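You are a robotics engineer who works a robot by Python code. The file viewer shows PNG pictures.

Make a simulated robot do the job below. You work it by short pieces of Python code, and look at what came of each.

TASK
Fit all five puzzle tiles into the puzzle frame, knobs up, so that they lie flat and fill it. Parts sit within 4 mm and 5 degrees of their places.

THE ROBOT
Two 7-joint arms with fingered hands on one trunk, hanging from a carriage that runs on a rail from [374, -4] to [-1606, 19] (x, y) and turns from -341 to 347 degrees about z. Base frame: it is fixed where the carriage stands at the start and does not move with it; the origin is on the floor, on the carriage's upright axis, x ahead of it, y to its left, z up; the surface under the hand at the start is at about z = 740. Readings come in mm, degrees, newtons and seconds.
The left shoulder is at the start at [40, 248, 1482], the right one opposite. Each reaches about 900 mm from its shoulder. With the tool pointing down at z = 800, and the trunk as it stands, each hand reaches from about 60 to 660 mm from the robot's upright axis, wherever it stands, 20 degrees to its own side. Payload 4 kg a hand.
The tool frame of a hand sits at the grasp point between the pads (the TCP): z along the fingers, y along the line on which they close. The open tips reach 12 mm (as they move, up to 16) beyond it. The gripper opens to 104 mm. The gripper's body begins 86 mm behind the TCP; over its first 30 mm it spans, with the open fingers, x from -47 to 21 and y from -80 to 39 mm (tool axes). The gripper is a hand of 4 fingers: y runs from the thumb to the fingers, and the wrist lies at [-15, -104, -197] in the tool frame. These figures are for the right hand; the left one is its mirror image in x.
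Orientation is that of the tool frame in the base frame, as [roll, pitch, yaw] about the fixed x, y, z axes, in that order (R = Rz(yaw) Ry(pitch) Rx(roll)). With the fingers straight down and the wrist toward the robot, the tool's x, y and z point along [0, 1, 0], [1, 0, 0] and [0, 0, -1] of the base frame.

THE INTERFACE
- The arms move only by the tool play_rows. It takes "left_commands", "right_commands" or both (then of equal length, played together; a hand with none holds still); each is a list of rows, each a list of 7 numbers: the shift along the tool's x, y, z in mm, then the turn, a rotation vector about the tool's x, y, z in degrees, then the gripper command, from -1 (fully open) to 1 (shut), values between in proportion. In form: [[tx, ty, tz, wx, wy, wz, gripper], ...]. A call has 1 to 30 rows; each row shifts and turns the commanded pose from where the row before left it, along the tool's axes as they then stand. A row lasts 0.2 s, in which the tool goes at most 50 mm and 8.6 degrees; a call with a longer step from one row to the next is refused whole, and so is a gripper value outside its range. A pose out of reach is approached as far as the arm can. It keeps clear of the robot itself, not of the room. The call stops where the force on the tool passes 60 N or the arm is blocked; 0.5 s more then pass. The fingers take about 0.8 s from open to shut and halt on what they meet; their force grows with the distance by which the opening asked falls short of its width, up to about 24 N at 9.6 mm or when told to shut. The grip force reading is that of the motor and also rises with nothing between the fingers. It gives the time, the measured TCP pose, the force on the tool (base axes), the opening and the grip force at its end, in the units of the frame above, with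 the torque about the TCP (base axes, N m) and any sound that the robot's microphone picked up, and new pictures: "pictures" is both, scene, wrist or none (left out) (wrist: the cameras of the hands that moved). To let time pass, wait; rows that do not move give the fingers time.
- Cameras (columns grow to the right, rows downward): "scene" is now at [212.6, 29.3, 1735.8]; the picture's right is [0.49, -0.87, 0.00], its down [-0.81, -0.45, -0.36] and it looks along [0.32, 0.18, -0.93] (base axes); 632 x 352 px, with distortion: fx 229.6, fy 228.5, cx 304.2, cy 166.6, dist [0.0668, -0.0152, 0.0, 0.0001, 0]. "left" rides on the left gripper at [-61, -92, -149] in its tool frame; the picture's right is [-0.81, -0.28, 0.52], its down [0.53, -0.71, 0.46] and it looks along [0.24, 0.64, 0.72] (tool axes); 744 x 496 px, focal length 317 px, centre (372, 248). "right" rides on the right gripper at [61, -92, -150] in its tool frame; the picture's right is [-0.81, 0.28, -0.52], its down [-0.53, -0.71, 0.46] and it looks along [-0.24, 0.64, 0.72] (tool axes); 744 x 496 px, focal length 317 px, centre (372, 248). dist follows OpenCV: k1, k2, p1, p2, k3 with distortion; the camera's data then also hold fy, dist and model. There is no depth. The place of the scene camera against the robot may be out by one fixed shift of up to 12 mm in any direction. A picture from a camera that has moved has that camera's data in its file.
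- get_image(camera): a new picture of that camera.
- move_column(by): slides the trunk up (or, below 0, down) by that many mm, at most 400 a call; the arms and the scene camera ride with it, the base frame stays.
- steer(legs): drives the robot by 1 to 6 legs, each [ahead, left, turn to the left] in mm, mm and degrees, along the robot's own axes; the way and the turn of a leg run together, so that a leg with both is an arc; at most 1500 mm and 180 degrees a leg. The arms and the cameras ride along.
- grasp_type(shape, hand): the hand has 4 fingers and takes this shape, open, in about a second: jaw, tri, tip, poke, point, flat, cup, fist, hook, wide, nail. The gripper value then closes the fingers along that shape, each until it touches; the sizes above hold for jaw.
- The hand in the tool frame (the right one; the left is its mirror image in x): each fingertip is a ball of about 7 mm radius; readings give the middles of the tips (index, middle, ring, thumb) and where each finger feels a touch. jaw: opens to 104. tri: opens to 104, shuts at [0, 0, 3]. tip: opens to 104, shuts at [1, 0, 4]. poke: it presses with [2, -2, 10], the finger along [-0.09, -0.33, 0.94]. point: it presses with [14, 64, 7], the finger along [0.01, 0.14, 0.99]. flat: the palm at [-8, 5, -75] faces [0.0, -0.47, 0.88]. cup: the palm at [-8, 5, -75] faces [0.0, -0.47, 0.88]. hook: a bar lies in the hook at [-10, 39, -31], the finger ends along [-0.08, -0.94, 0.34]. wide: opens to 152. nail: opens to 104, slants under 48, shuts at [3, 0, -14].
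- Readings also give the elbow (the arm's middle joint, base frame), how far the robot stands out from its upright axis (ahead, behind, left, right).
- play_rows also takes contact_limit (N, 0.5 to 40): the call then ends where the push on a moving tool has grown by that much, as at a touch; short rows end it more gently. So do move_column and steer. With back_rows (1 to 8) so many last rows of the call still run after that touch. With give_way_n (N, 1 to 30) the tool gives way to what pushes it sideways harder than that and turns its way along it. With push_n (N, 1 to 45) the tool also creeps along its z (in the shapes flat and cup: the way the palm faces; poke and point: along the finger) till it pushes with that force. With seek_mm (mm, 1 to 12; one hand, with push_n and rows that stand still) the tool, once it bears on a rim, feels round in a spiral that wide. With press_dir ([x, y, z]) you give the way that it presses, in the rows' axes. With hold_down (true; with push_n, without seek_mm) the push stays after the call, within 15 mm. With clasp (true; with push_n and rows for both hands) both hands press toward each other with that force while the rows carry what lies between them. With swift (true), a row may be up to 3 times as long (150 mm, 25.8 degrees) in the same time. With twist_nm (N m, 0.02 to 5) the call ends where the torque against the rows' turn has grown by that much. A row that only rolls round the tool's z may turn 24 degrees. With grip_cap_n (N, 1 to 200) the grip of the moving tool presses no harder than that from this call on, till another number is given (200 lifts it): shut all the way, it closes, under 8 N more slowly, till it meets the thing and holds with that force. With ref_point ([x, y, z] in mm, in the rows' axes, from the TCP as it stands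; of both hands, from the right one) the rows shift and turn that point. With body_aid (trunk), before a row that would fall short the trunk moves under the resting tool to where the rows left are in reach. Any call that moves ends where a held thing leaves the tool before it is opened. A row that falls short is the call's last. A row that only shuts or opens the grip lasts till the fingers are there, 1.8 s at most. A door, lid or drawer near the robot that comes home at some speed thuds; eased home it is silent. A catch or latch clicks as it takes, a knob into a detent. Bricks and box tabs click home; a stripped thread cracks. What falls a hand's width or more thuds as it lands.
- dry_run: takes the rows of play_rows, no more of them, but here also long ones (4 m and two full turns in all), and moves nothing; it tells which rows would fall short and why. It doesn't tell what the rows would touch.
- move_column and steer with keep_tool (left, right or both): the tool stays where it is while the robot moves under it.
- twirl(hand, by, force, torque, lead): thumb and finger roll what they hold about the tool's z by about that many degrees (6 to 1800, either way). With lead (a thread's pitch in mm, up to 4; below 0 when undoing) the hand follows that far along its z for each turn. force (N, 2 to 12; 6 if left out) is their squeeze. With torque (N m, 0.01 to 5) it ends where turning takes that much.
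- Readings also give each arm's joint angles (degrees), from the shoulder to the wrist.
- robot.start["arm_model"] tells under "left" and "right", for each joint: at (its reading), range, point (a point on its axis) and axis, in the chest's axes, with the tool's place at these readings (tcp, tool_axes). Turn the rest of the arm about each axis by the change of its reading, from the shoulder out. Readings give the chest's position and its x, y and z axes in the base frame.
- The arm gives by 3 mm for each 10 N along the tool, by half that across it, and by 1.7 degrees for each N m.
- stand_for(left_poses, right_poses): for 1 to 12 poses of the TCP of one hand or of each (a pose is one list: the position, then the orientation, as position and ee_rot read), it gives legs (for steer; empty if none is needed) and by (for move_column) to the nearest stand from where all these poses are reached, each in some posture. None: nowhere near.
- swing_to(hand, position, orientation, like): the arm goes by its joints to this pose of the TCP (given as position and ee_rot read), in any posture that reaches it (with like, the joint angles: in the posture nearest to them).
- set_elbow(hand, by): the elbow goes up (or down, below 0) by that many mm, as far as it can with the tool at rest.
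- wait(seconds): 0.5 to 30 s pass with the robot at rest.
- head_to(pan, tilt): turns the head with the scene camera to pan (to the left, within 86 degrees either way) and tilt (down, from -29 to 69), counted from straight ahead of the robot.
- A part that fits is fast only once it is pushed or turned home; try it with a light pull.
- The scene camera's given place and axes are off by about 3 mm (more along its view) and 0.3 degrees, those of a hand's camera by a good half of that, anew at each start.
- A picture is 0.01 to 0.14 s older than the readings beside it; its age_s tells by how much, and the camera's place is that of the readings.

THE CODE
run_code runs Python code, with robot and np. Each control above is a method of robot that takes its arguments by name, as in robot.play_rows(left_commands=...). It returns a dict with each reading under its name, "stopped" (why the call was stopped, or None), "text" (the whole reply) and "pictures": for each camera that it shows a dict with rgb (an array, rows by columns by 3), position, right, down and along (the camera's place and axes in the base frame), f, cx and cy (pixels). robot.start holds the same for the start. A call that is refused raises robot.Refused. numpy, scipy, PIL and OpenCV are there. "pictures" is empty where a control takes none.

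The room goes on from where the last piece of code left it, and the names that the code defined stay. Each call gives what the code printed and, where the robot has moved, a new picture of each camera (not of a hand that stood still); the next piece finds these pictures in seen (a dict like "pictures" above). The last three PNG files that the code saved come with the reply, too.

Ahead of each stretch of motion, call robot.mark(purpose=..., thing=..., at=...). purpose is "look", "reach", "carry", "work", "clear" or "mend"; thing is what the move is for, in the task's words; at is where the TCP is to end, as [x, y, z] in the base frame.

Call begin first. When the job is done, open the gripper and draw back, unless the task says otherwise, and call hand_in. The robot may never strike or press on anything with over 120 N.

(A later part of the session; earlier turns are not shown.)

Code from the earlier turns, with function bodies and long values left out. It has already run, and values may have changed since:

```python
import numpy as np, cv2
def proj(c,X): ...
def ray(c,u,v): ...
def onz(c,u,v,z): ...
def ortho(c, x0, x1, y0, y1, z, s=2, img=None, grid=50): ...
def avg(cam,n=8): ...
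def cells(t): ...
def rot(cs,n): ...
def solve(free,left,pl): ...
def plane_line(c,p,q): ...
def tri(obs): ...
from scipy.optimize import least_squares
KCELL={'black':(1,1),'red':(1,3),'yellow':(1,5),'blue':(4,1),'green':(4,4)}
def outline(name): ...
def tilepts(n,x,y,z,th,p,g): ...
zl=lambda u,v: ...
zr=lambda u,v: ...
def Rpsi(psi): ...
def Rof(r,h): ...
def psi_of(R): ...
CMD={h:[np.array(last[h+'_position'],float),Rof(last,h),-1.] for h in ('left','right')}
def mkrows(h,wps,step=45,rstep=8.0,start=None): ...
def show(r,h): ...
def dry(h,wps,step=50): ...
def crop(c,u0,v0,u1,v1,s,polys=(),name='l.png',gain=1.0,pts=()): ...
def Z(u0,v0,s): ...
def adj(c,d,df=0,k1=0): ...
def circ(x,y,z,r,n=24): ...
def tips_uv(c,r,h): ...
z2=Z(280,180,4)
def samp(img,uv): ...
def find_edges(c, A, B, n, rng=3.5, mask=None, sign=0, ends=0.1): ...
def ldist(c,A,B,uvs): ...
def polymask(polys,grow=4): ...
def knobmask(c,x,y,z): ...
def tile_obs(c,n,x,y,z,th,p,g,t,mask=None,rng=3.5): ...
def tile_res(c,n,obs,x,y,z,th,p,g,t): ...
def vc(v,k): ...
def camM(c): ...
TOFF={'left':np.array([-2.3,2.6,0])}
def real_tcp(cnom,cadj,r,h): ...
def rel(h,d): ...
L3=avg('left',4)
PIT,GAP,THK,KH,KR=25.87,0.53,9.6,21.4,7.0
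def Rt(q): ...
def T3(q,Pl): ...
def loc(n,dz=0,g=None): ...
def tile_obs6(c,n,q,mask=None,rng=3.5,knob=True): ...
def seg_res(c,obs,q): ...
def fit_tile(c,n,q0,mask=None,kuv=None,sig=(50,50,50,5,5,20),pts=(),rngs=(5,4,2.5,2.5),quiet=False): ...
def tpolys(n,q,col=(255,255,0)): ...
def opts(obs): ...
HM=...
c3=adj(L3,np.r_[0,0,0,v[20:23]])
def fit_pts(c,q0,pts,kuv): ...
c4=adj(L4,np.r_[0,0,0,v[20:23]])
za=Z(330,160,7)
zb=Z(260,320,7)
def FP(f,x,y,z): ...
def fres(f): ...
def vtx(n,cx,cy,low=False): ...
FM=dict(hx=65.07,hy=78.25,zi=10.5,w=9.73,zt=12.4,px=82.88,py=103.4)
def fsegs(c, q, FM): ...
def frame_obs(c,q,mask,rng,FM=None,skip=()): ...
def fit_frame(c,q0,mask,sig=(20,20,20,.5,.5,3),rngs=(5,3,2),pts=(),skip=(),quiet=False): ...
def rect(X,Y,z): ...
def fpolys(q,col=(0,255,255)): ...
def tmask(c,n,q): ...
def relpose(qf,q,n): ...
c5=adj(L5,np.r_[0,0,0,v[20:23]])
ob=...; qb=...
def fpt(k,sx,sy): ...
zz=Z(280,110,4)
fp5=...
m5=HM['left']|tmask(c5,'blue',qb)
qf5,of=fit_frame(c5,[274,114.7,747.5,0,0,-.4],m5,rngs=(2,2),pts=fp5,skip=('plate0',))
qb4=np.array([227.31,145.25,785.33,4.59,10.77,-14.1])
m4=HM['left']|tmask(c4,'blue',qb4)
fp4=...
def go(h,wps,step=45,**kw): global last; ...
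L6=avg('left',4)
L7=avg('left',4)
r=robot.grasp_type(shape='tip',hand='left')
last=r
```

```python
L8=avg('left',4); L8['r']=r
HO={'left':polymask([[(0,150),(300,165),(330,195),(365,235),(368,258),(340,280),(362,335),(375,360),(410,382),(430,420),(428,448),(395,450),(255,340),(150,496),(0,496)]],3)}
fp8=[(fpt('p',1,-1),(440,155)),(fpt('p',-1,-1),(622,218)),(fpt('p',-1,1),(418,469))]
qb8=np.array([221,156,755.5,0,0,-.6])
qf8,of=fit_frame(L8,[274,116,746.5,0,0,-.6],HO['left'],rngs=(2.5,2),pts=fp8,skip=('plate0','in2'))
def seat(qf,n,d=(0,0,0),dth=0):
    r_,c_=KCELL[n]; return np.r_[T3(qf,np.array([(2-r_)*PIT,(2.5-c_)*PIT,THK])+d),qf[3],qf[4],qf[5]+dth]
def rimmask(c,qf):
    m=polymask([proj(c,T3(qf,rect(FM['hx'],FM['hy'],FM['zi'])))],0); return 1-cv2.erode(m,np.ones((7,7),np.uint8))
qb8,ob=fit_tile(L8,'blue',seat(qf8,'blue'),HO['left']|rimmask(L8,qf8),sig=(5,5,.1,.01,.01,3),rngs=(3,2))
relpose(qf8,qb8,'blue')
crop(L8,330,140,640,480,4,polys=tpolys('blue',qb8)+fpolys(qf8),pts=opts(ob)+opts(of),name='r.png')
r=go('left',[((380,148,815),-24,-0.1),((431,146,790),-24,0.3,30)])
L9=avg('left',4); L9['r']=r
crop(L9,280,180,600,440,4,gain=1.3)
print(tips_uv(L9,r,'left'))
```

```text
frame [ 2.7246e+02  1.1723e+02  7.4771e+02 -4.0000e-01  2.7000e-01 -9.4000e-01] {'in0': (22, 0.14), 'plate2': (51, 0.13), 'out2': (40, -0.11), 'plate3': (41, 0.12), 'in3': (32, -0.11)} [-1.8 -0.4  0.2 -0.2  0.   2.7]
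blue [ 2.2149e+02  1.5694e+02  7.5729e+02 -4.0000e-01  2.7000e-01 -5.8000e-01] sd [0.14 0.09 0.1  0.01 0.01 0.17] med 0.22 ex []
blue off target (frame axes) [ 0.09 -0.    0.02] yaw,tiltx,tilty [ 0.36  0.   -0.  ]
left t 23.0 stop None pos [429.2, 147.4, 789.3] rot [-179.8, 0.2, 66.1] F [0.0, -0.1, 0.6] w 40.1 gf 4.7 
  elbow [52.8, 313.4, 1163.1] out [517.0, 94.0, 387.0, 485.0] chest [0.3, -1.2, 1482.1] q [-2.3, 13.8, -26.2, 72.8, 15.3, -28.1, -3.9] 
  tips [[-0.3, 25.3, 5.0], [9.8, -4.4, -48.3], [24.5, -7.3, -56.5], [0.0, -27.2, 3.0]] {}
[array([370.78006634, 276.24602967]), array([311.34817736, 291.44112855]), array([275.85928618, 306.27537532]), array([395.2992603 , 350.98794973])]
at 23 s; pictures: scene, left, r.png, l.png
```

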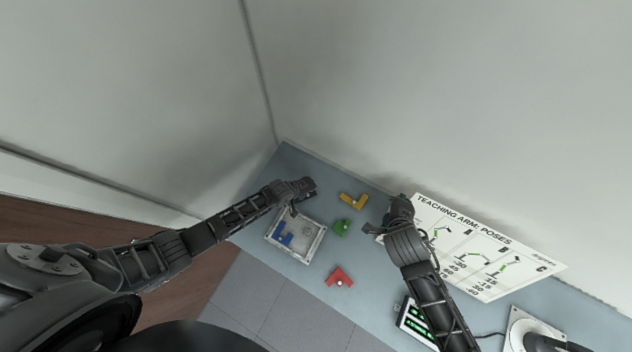

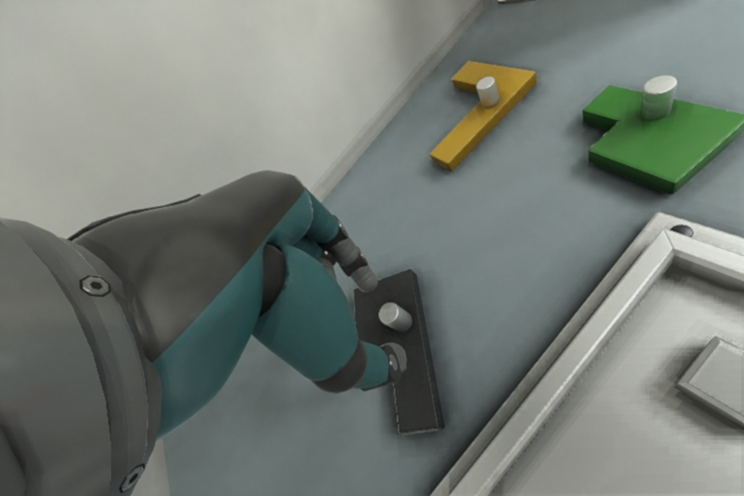

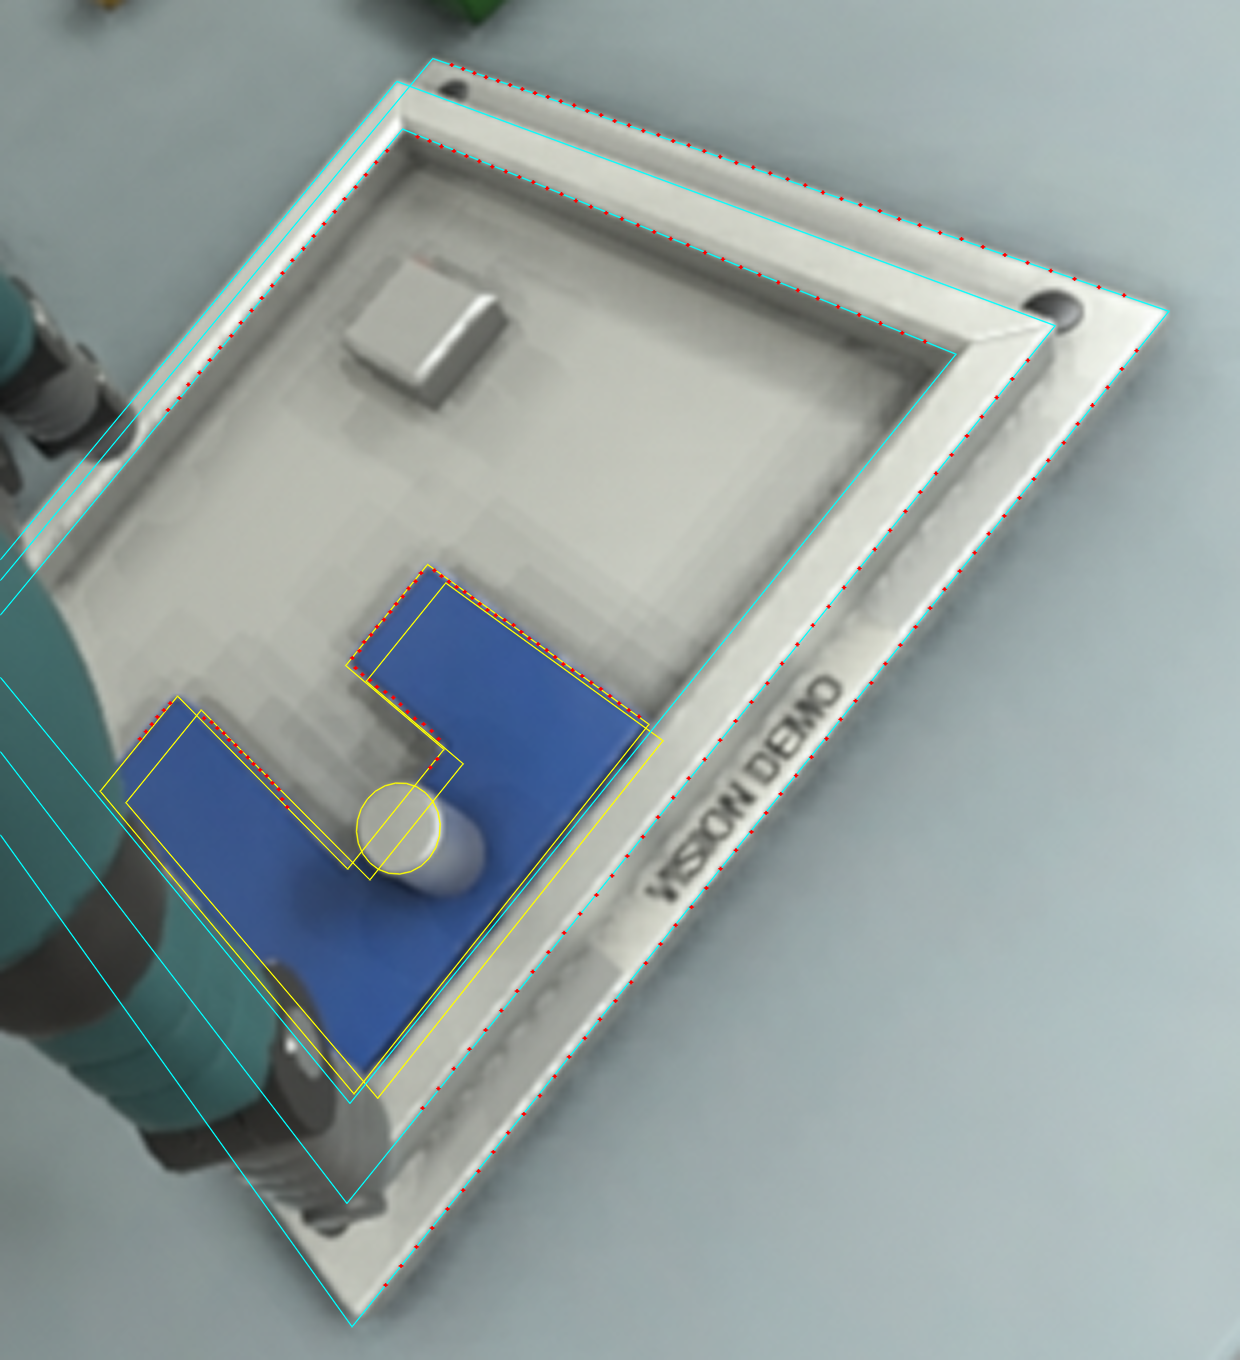

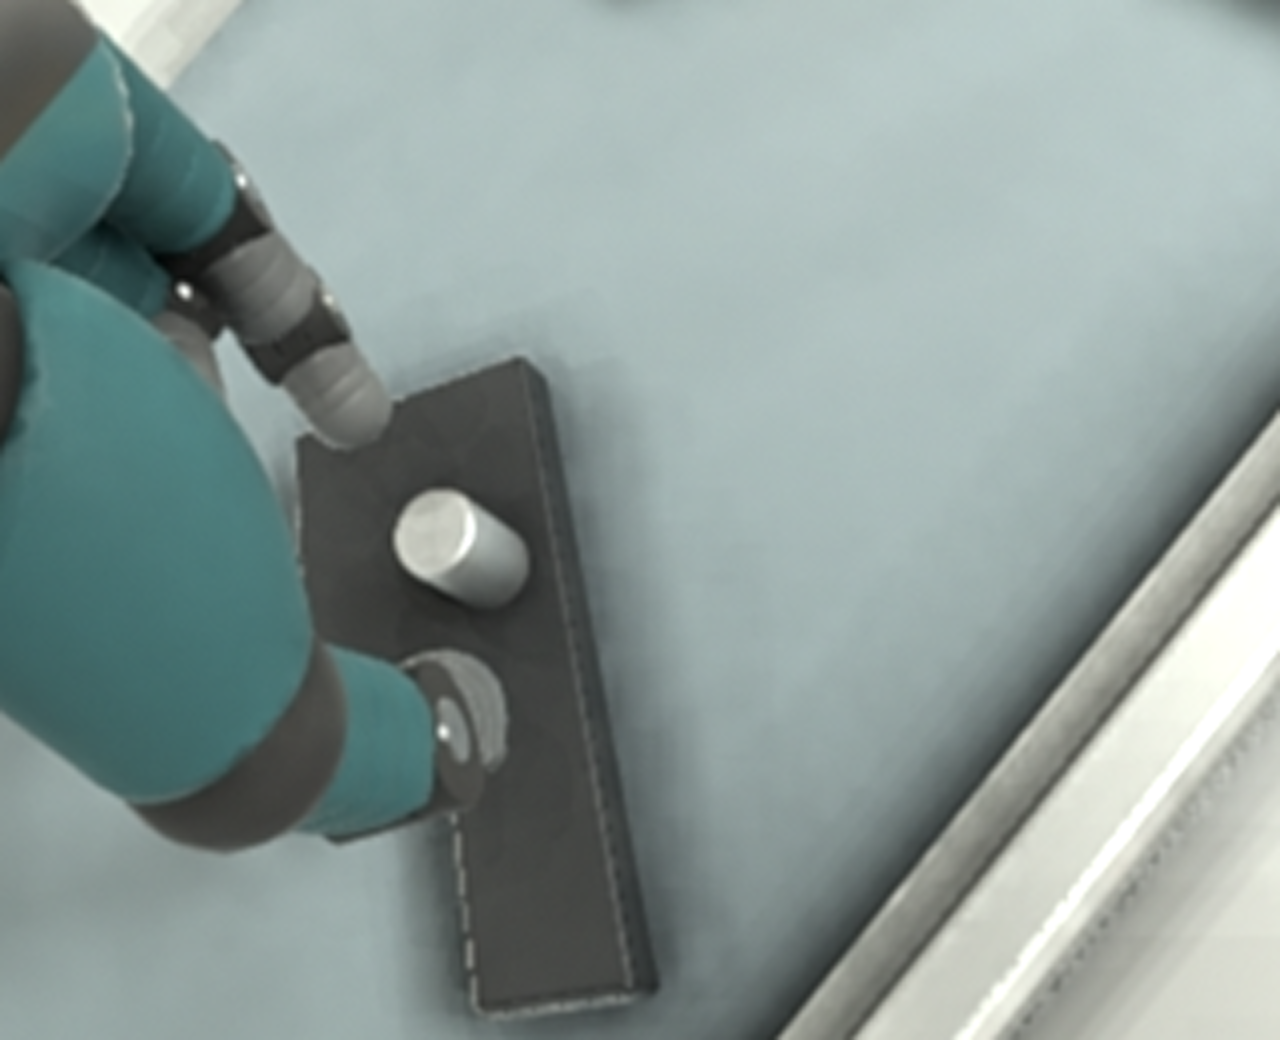

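```python
TOFF['left']=np.array([-2.4,2.85,0])
def knob_tool(cn,ca,q,h,dz=11):
    r=cn['r']; K=T3(q,[0,0,0]); t=real_tcp(cn,ca,r,h)
    Rtool=camM(ca)@camM(cn).T@Rof(r,h)
    return Rtool.T@(K-t)
qb3=np.array([478.24,282.28,747.07,.44,-.02,37.28])
print('blue knob in tool at grip',knob_tool(L3,c3,qb3,'left'))
tp=np.array(L3['r']['left_fingertips'])[[0,1,3],:2]
print(least_squares(lambda x:np.linalg.norm(tp-x[:2],axis=1)-x[2],[0,0,12]).x)
pts=[(vtx('black',1.5,-.5),z2(523,356)),(vtx('black',1.5,-.5,1),z2(547,379)),(vtx('black',-2.5,-.5,1),z2(659,991)),(vtx('black',-2.5,-.5),z2(636,1000)),(vtx('black',-2.5,.5),z2(476,1016)),(vtx('black',1.5,1.5),z2(295,438))]
q=fit_pts(L9,[431,146,747.7,0,0,-37],pts,z2(435,534))
HT={'left':polymask([[(0,150),(300,165),(340,215),(378,280),(370,294),(355,290),(360,340),(405,342),(408,375),(395,386),(335,395),(255,340),(150,496),(0,496)]],3)}
qk,ok=fit_tile(L9,'black',np.r_[q[:3],0,0,q[5]],HT['left'],kuv=z2(435,534),pts=pts,rngs=(2,2),sig=(50,50,50,.4,.4,20))
print(knob_tool(L9,L9,qk,'left'), qk[:3]-real_tcp(L9,L9,L9['r'],'left'))
crop(L9,300,230,500,450,5,gain=1.5,polys=tpolys('black',qk),pts=opts(ok))
```

```text
blue knob in tool at grip [-1.12023382  2.13254031 16.18558355]
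[-1.38142622  0.97140358 12.51820234]
pts [ 4.3327e+02  1.4826e+02  7.4865e+02  1.3000e-01 -7.7000e-01 -3.7710e+01] [ 0.5  0.2 -0.2 -0.4  0.1  1.4 -0.  -1.4  0.  -0.1 -0.2 -0.1 -0.2  0.5]
black [ 4.3424e+02  1.4796e+02  7.4745e+02 -2.8000e-01 -9.5000e-01 -3.7730e+01] sd [0.14 0.06 0.25 0.2  0.22 0.11] med 0.11 ex [-0.03  0.03  0.22 -0.12 -0.16 -0.5   0.06 -0.22  0.03 -1.58  0.28 -0.89
  0.08 -0.27]
[-0.77477302  5.88462575 41.77430883] [  4.87192174  -3.1670694  -41.793449  ]
at 23 s; pictures: l.png
```

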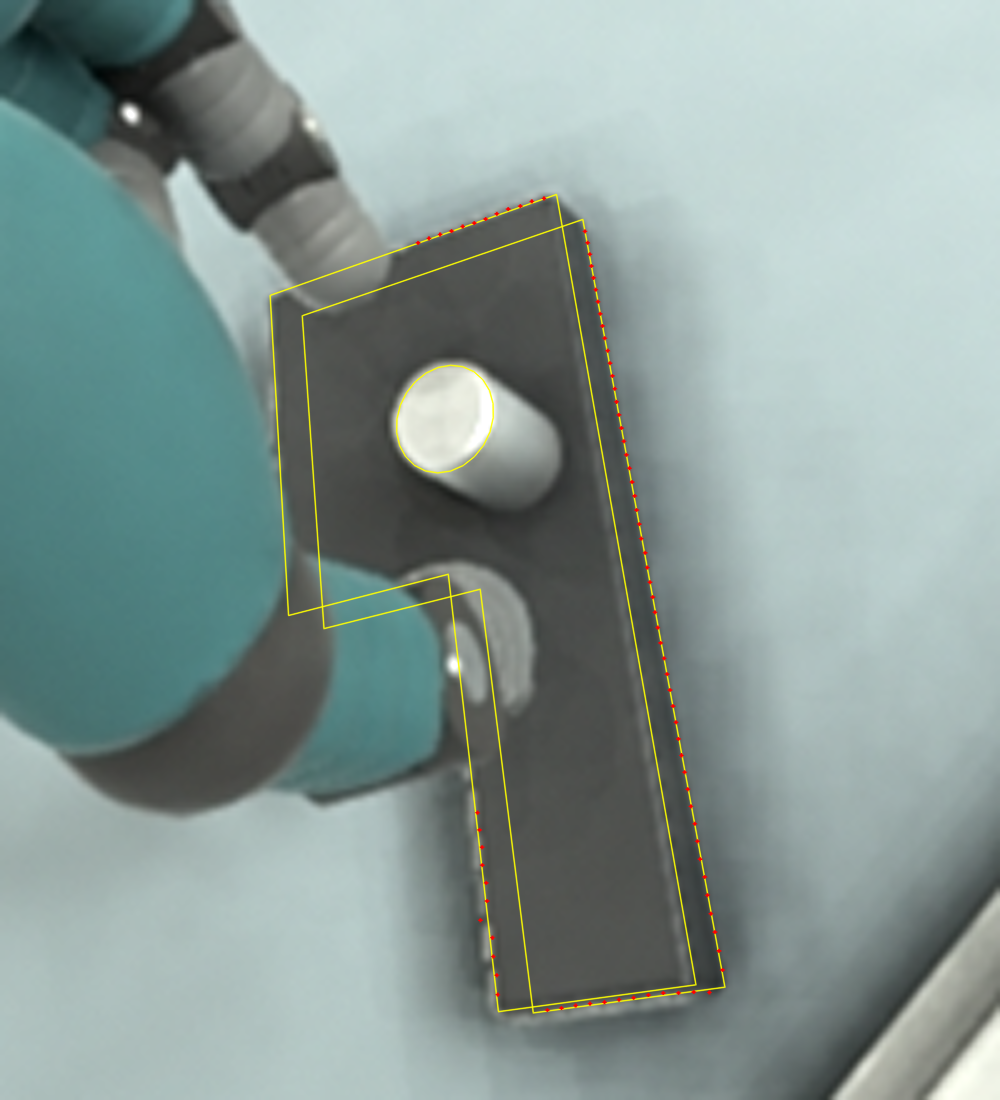

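```python
r=go('left',[(rel('left',(4.4,-2.5,-12)),-24,0.4,13),(rel('left',(4.4,-2.5,-26.8)),-24,0.45,8)])
r=robot.play_rows(left_commands=[[0,0,0,0,0,0,1.0]],grip_cap_n=10); last=r; CMD['left'][2]=1.0; show(r,'left')
L10=avg('left',3); L10['r']=r
crop(L10,300,230,500,450,5,gain=1.5)
```

```text
left t 24.3 stop None pos [433.9, 142.9, 764.2] rot [179.9, 0.2, 66.1] F [0.2, -0.3, 2.8] w 28.5 gf 0.1 
  elbow [70.9, 300.1, 1161.8] out [517.0, 94.0, 376.0, 485.0] chest [0.5, -1.3, 1482.2] q [1.0, 11.9, -27.7, 64.2, 16.5, -23.1, -5.2] 
  tips [[-0.3, 19.7, 3.6], [9.5, -4.7, -47.5], [24.1, -7.9, -55.9], [0.1, -22.2, 3.3]] {'left_touch': [[-2.8, 22.2, 12.2], None, None, [-4.4, -24.7, 12.0]]}
left t 25.0 stop None pos [434.6, 143.1, 763.3] rot [179.7, 0.2, 66.1] F [0.9, -0.5, 2.9] w 15.9 gf 0.1 
  elbow [70.9, 300.1, 1161.8] out [517.0, 94.0, 376.0, 485.0] chest [0.7, -1.3, 1482.1] q [0.9, 11.9, -27.7, 64.3, 16.5, -23.0, -5.2] 
  tips [[-0.2, 14.4, 3.5], [9.3, -2.4, -47.1], [24.1, -7.9, -55.9], [0.0, -15.0, 2.8]] {'left_touch': [[-3.0, 17.1, 12.5], None, None, None]}
at 25 s; pictures: scene, left, l.png
```

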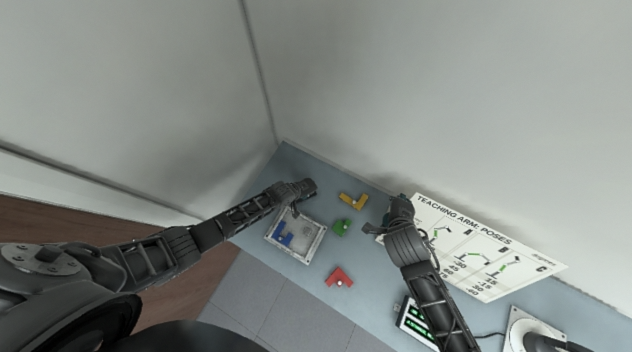

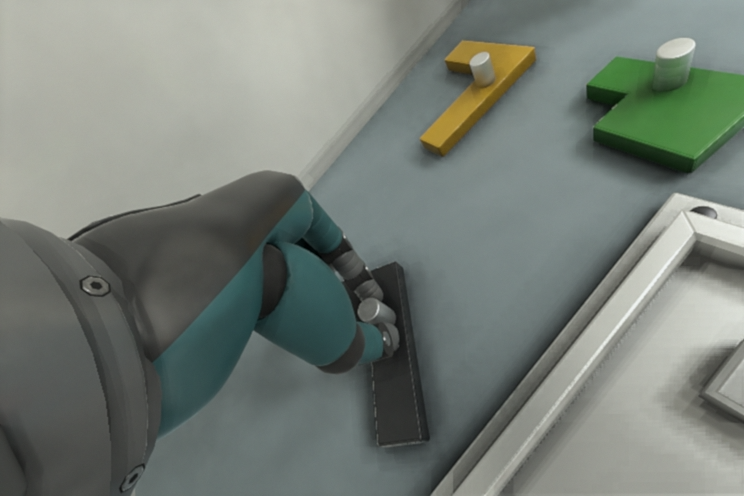

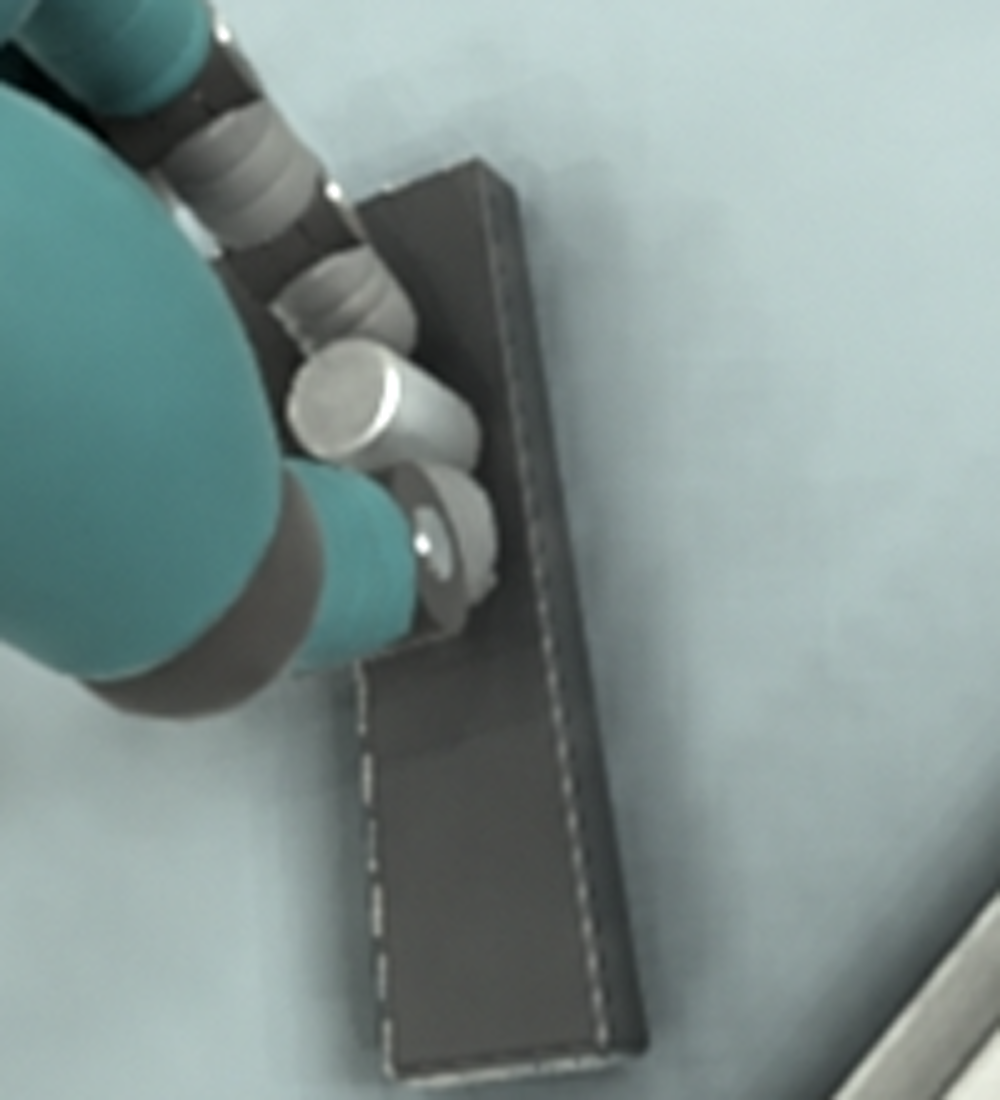

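```python
r=robot.play_rows(left_commands=[[0,0,-2.0,0,0,0,1.0],[0,0,0,0,0,0,1.0],[0,0,0,0,0,0,1.0]]); last=r; CMD['left'][0]=rel('left',(0,0,2)); show(r,'left')
L10=avg('left',3); L10['r']=r
crop(L10,300,230,500,450,5,gain=1.5)
```

```text
left t 26.2 stop None pos [433.9, 143.8, 764.2] rot [-179.9, 0.1, 66.1] F [-1.1, 0.3, -0.6] w 6.0 gf 9.4 
  elbow [70.8, 301.2, 1162.6] out [517.0, 94.0, 376.0, 485.0] chest [0.4, -1.3, 1482.1] q [0.8, 12.0, -27.6, 64.6, 16.3, -23.4, -5.1] 
  tips [[-0.9, 9.9, 5.1], [9.4, -3.3, -53.0], [25.6, -7.5, -61.2], [0.1, -13.5, 2.4]] {'left_touch': [[0.8, 6.2, 4.3], None, None, [-1.0, -8.0, 2.4]]}
at 26 s; pictures: scene, left, l.png
```

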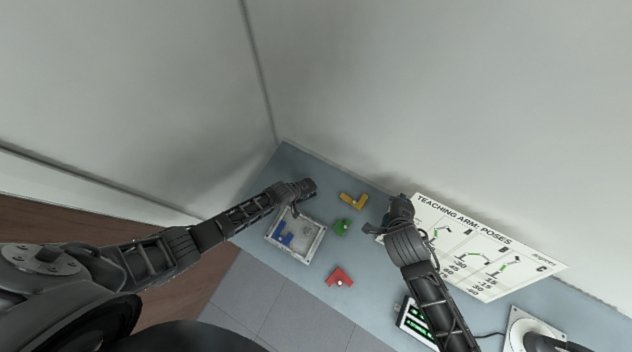

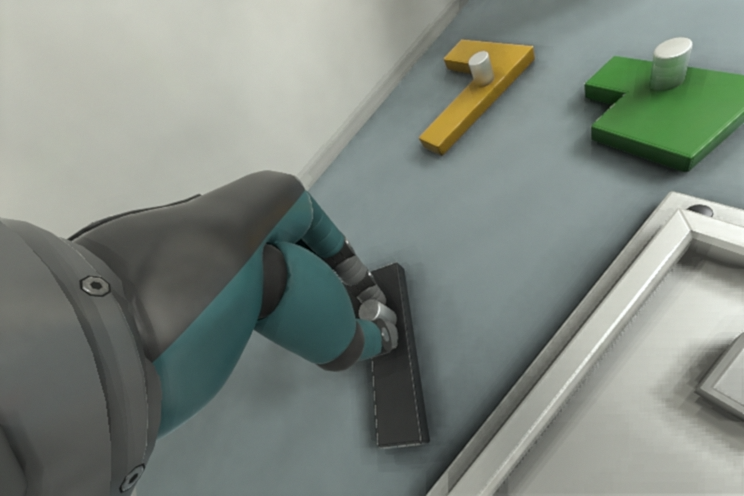

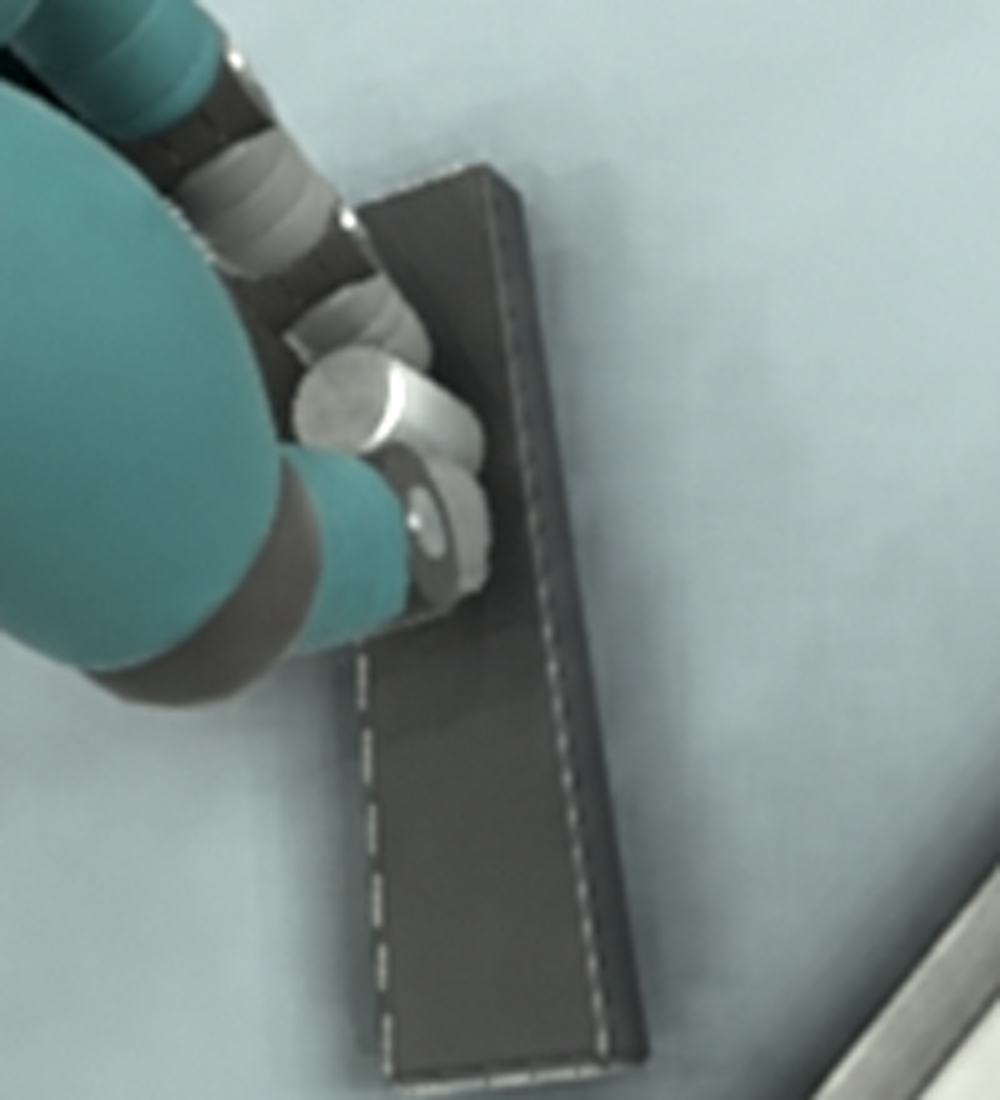

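```python
robot.mark(purpose='carry',thing='black puzzle tile',at=[299,154,773])
r=go('left',[(rel('left',(0,0,10)),-24,1,10),(rel('left',(-3,0,34)),-22,1,25),((301,154,797),13,1,30)])
L11=avg('left',3); L11['r']=r
crop(L11,280,110,744,496,3,gain=1.2)
```

```text
left t 28.1 stop None pos [299.9, 153.5, 797.3] rot [179.9, 0.2, 102.9] F [0.6, 0.1, -0.8] w 7.0 gf 9.7 
  elbow [-83.3, 259.9, 1181.3] out [517.0, 161.0, 321.0, 486.0] chest [0.4, -1.5, 1482.0] q [-27.3, 3.6, -19.1, 89.9, -41.4, -36.2, 58.4] 
  tips [[-1.7, 9.9, 3.5], [8.6, -3.3, -58.2], [25.5, -5.2, -64.7], [0.1, -13.5, 2.4]] {'left_touch': [[-1.5, 6.0, 3.8], None, None, [-1.6, -7.7, 2.5]]}
at 28 s; pictures: scene, left, l.png
```

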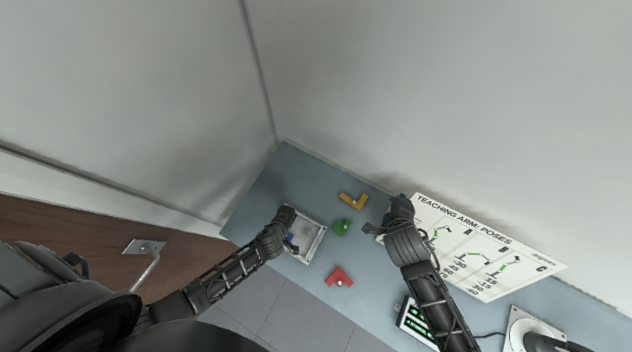

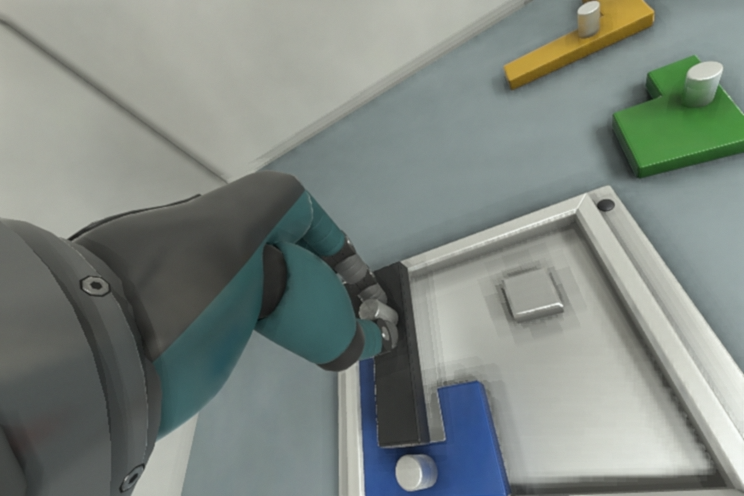

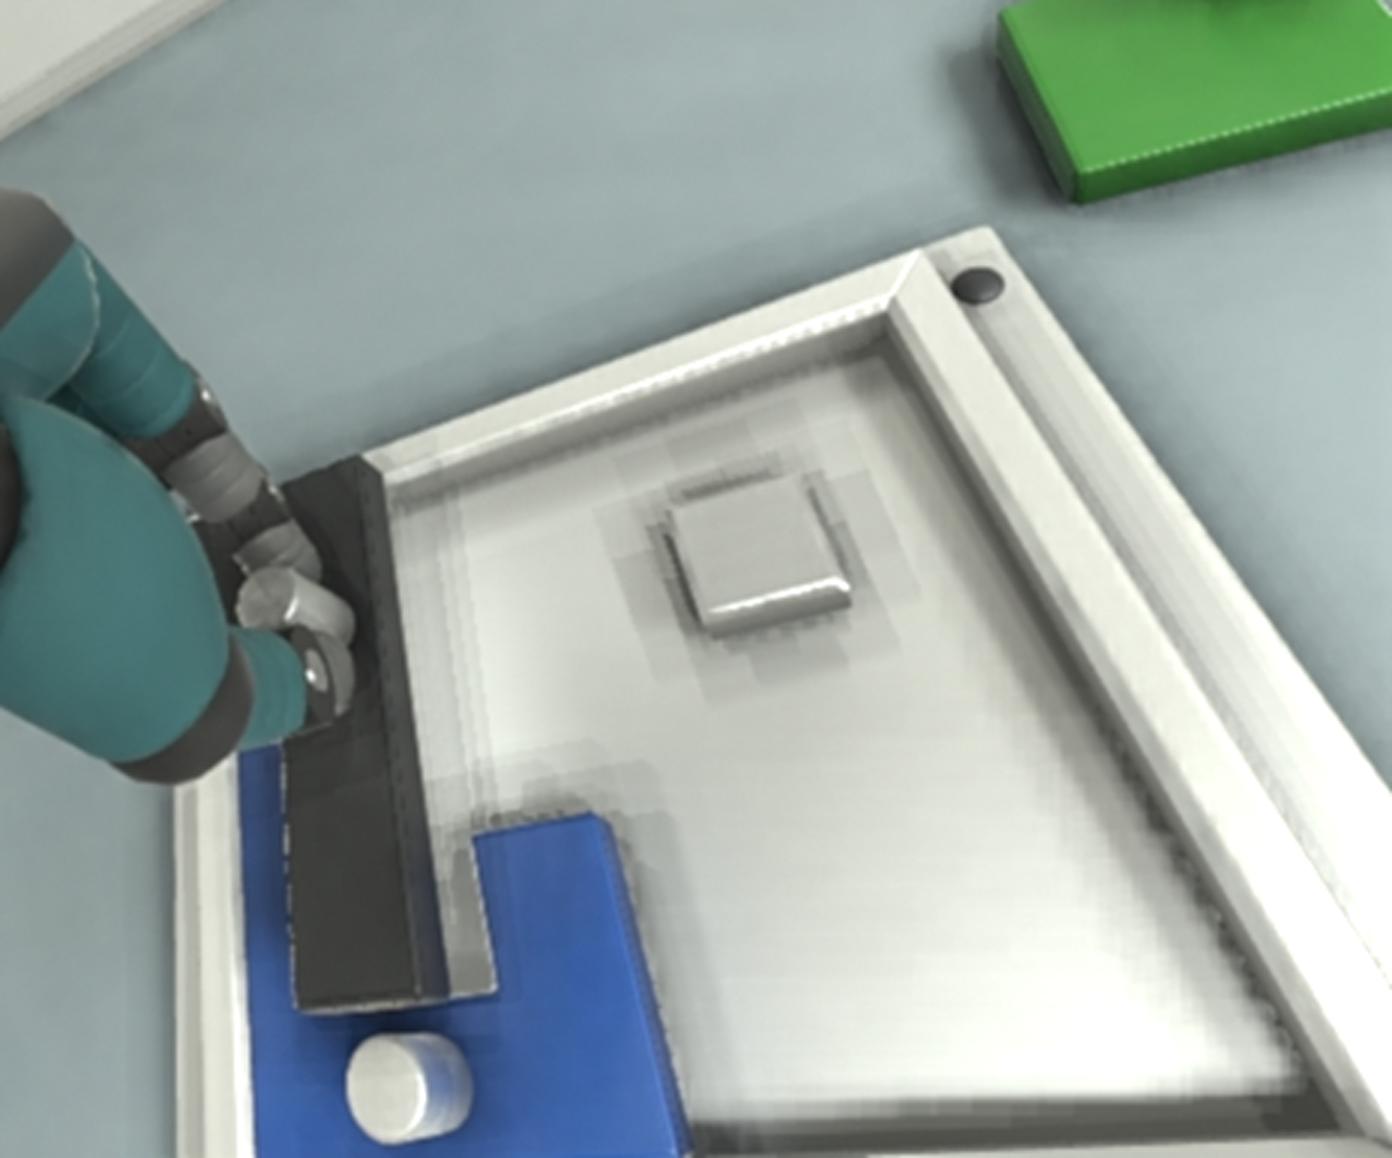

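```python
zz=Z(280,110,3); z6=Z(300,230,5)
HG={'left':polymask([[(0,150),(300,165),(348,235),(388,295),(398,315),(398,348),(375,360),(335,372),(255,335),(150,496),(0,496)]],3)}
def carry_pose(q,c0,c1):
    M=camM(c1)@camM(c0).T; p=c1['position']+M@(q[:3]-c0['position']); R_=M@Rt(q)
    o=least_squares(lambda x:(Rt(np.r_[p,x])-R_).ravel(),[0,0,np.degrees(np.arctan2(R_[1,0],R_[0,0]))]); return np.r_[p,o.x]
pts=[(vtx('black',1.5,-.5),z6(483,162)),(vtx('black',1.5,-.5,1),z6(522,196)),(vtx('black',-2.5,-.5,1),z6(650,1058)),(vtx('black',-2.5,.5),z6(388,1088))]
qk10,_=fit_tile(L10,'black',[434,148,747.7,-.3,-.9,-37.7],HG['left'],kuv=z6(348,405),pts=pts,rngs=(2.5,2),sig=(50,50,1,.4,.4,20))
print(knob_tool(L10,L10,qk10,'left'))
qk11,ok=fit_tile(L11,'black',carry_pose(qk10,L10,L11),HG['left'],rngs=(2.5,2),sig=(3,3,1,2,2,5),kuv=zz(271,602))
mk=HG['left']|tmask(L11,'black',qk11)
fp=[(fpt('p',1,-1),zz(992,227)),(fpt('o',1,-1),zz(922,248)),(fpt('i',1,-1),zz(886,316)),(fpt('i',-1,-1),zz(1350,1137))]
qf11,of=fit_frame(L11,[274,116,747,0,0,-.6],mk,rngs=(2.5,2),pts=fp,skip=('plate0','in1'))
qb11,ob=fit_tile(L11,'blue',seat(qf11,'blue'),mk,sig=(5,5,.1,.01,.01,3),rngs=(3,2),kuv=zz(389,1088))
relpose(qf11,qb11,'blue'); relpose(qf11,qk11,'black')
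crop(L11,320,170,744,496,4,polys=tpolys('blue',qb11)+tpolys('black',qk11,(255,0,255))+fpolys(qf11),pts=opts(ob)+opts(of)+opts(ok))
```

```text
black [ 4.3416e+02  1.4807e+02  7.4770e+02  9.0000e-02 -1.0100e+00 -3.8130e+01] sd [0.1  0.08 0.21 0.25 0.24 0.13] med 0.13 ex [-0.07  0.21  0.65 -0.04 -0.16 -0.54  0.07 -0.01  0.52 -0.63]
[ 0.5632021  -0.09855064 16.42256104]
black [ 2.9819e+02  1.5557e+02  7.7917e+02 -1.5600e+00 -7.7000e-01 -2.6300e+00] sd [0.08 0.11 0.22 0.26 0.21 0.12] med 0.07 ex [-0.03  0.02]
frame [ 2.7432e+02  1.1514e+02  7.4726e+02 -6.3000e-01  8.9000e-01 -1.1000e+00] {'in0': (27, -0.01), 'plate1': (18, -0.08), 'in2': (6, -0.08), 'plate3': (28, 0.08), 'in3': (32, -0.08)} [-1.4 -0.8 -1.   0.1  0.2 -2.1  4.7 -0.2]
blue [ 2.2158e+02  1.5525e+02  7.5844e+02 -6.2000e-01  8.9000e-01 -6.2000e-01] sd [0.08 0.09 0.24 0.01 0.01 0.15] med 0.23 ex [-2.27  0.24]
blue off target (frame axes) [-1.93  0.16  1.2 ] yaw,tiltx,tilty [ 0.48  0.   -0.  ]
black off target (frame axes) [-3.27  1.71 23.12] yaw,tiltx,tilty [-1.53 -0.9  -1.68]
at 28 s; pictures: l.png
```

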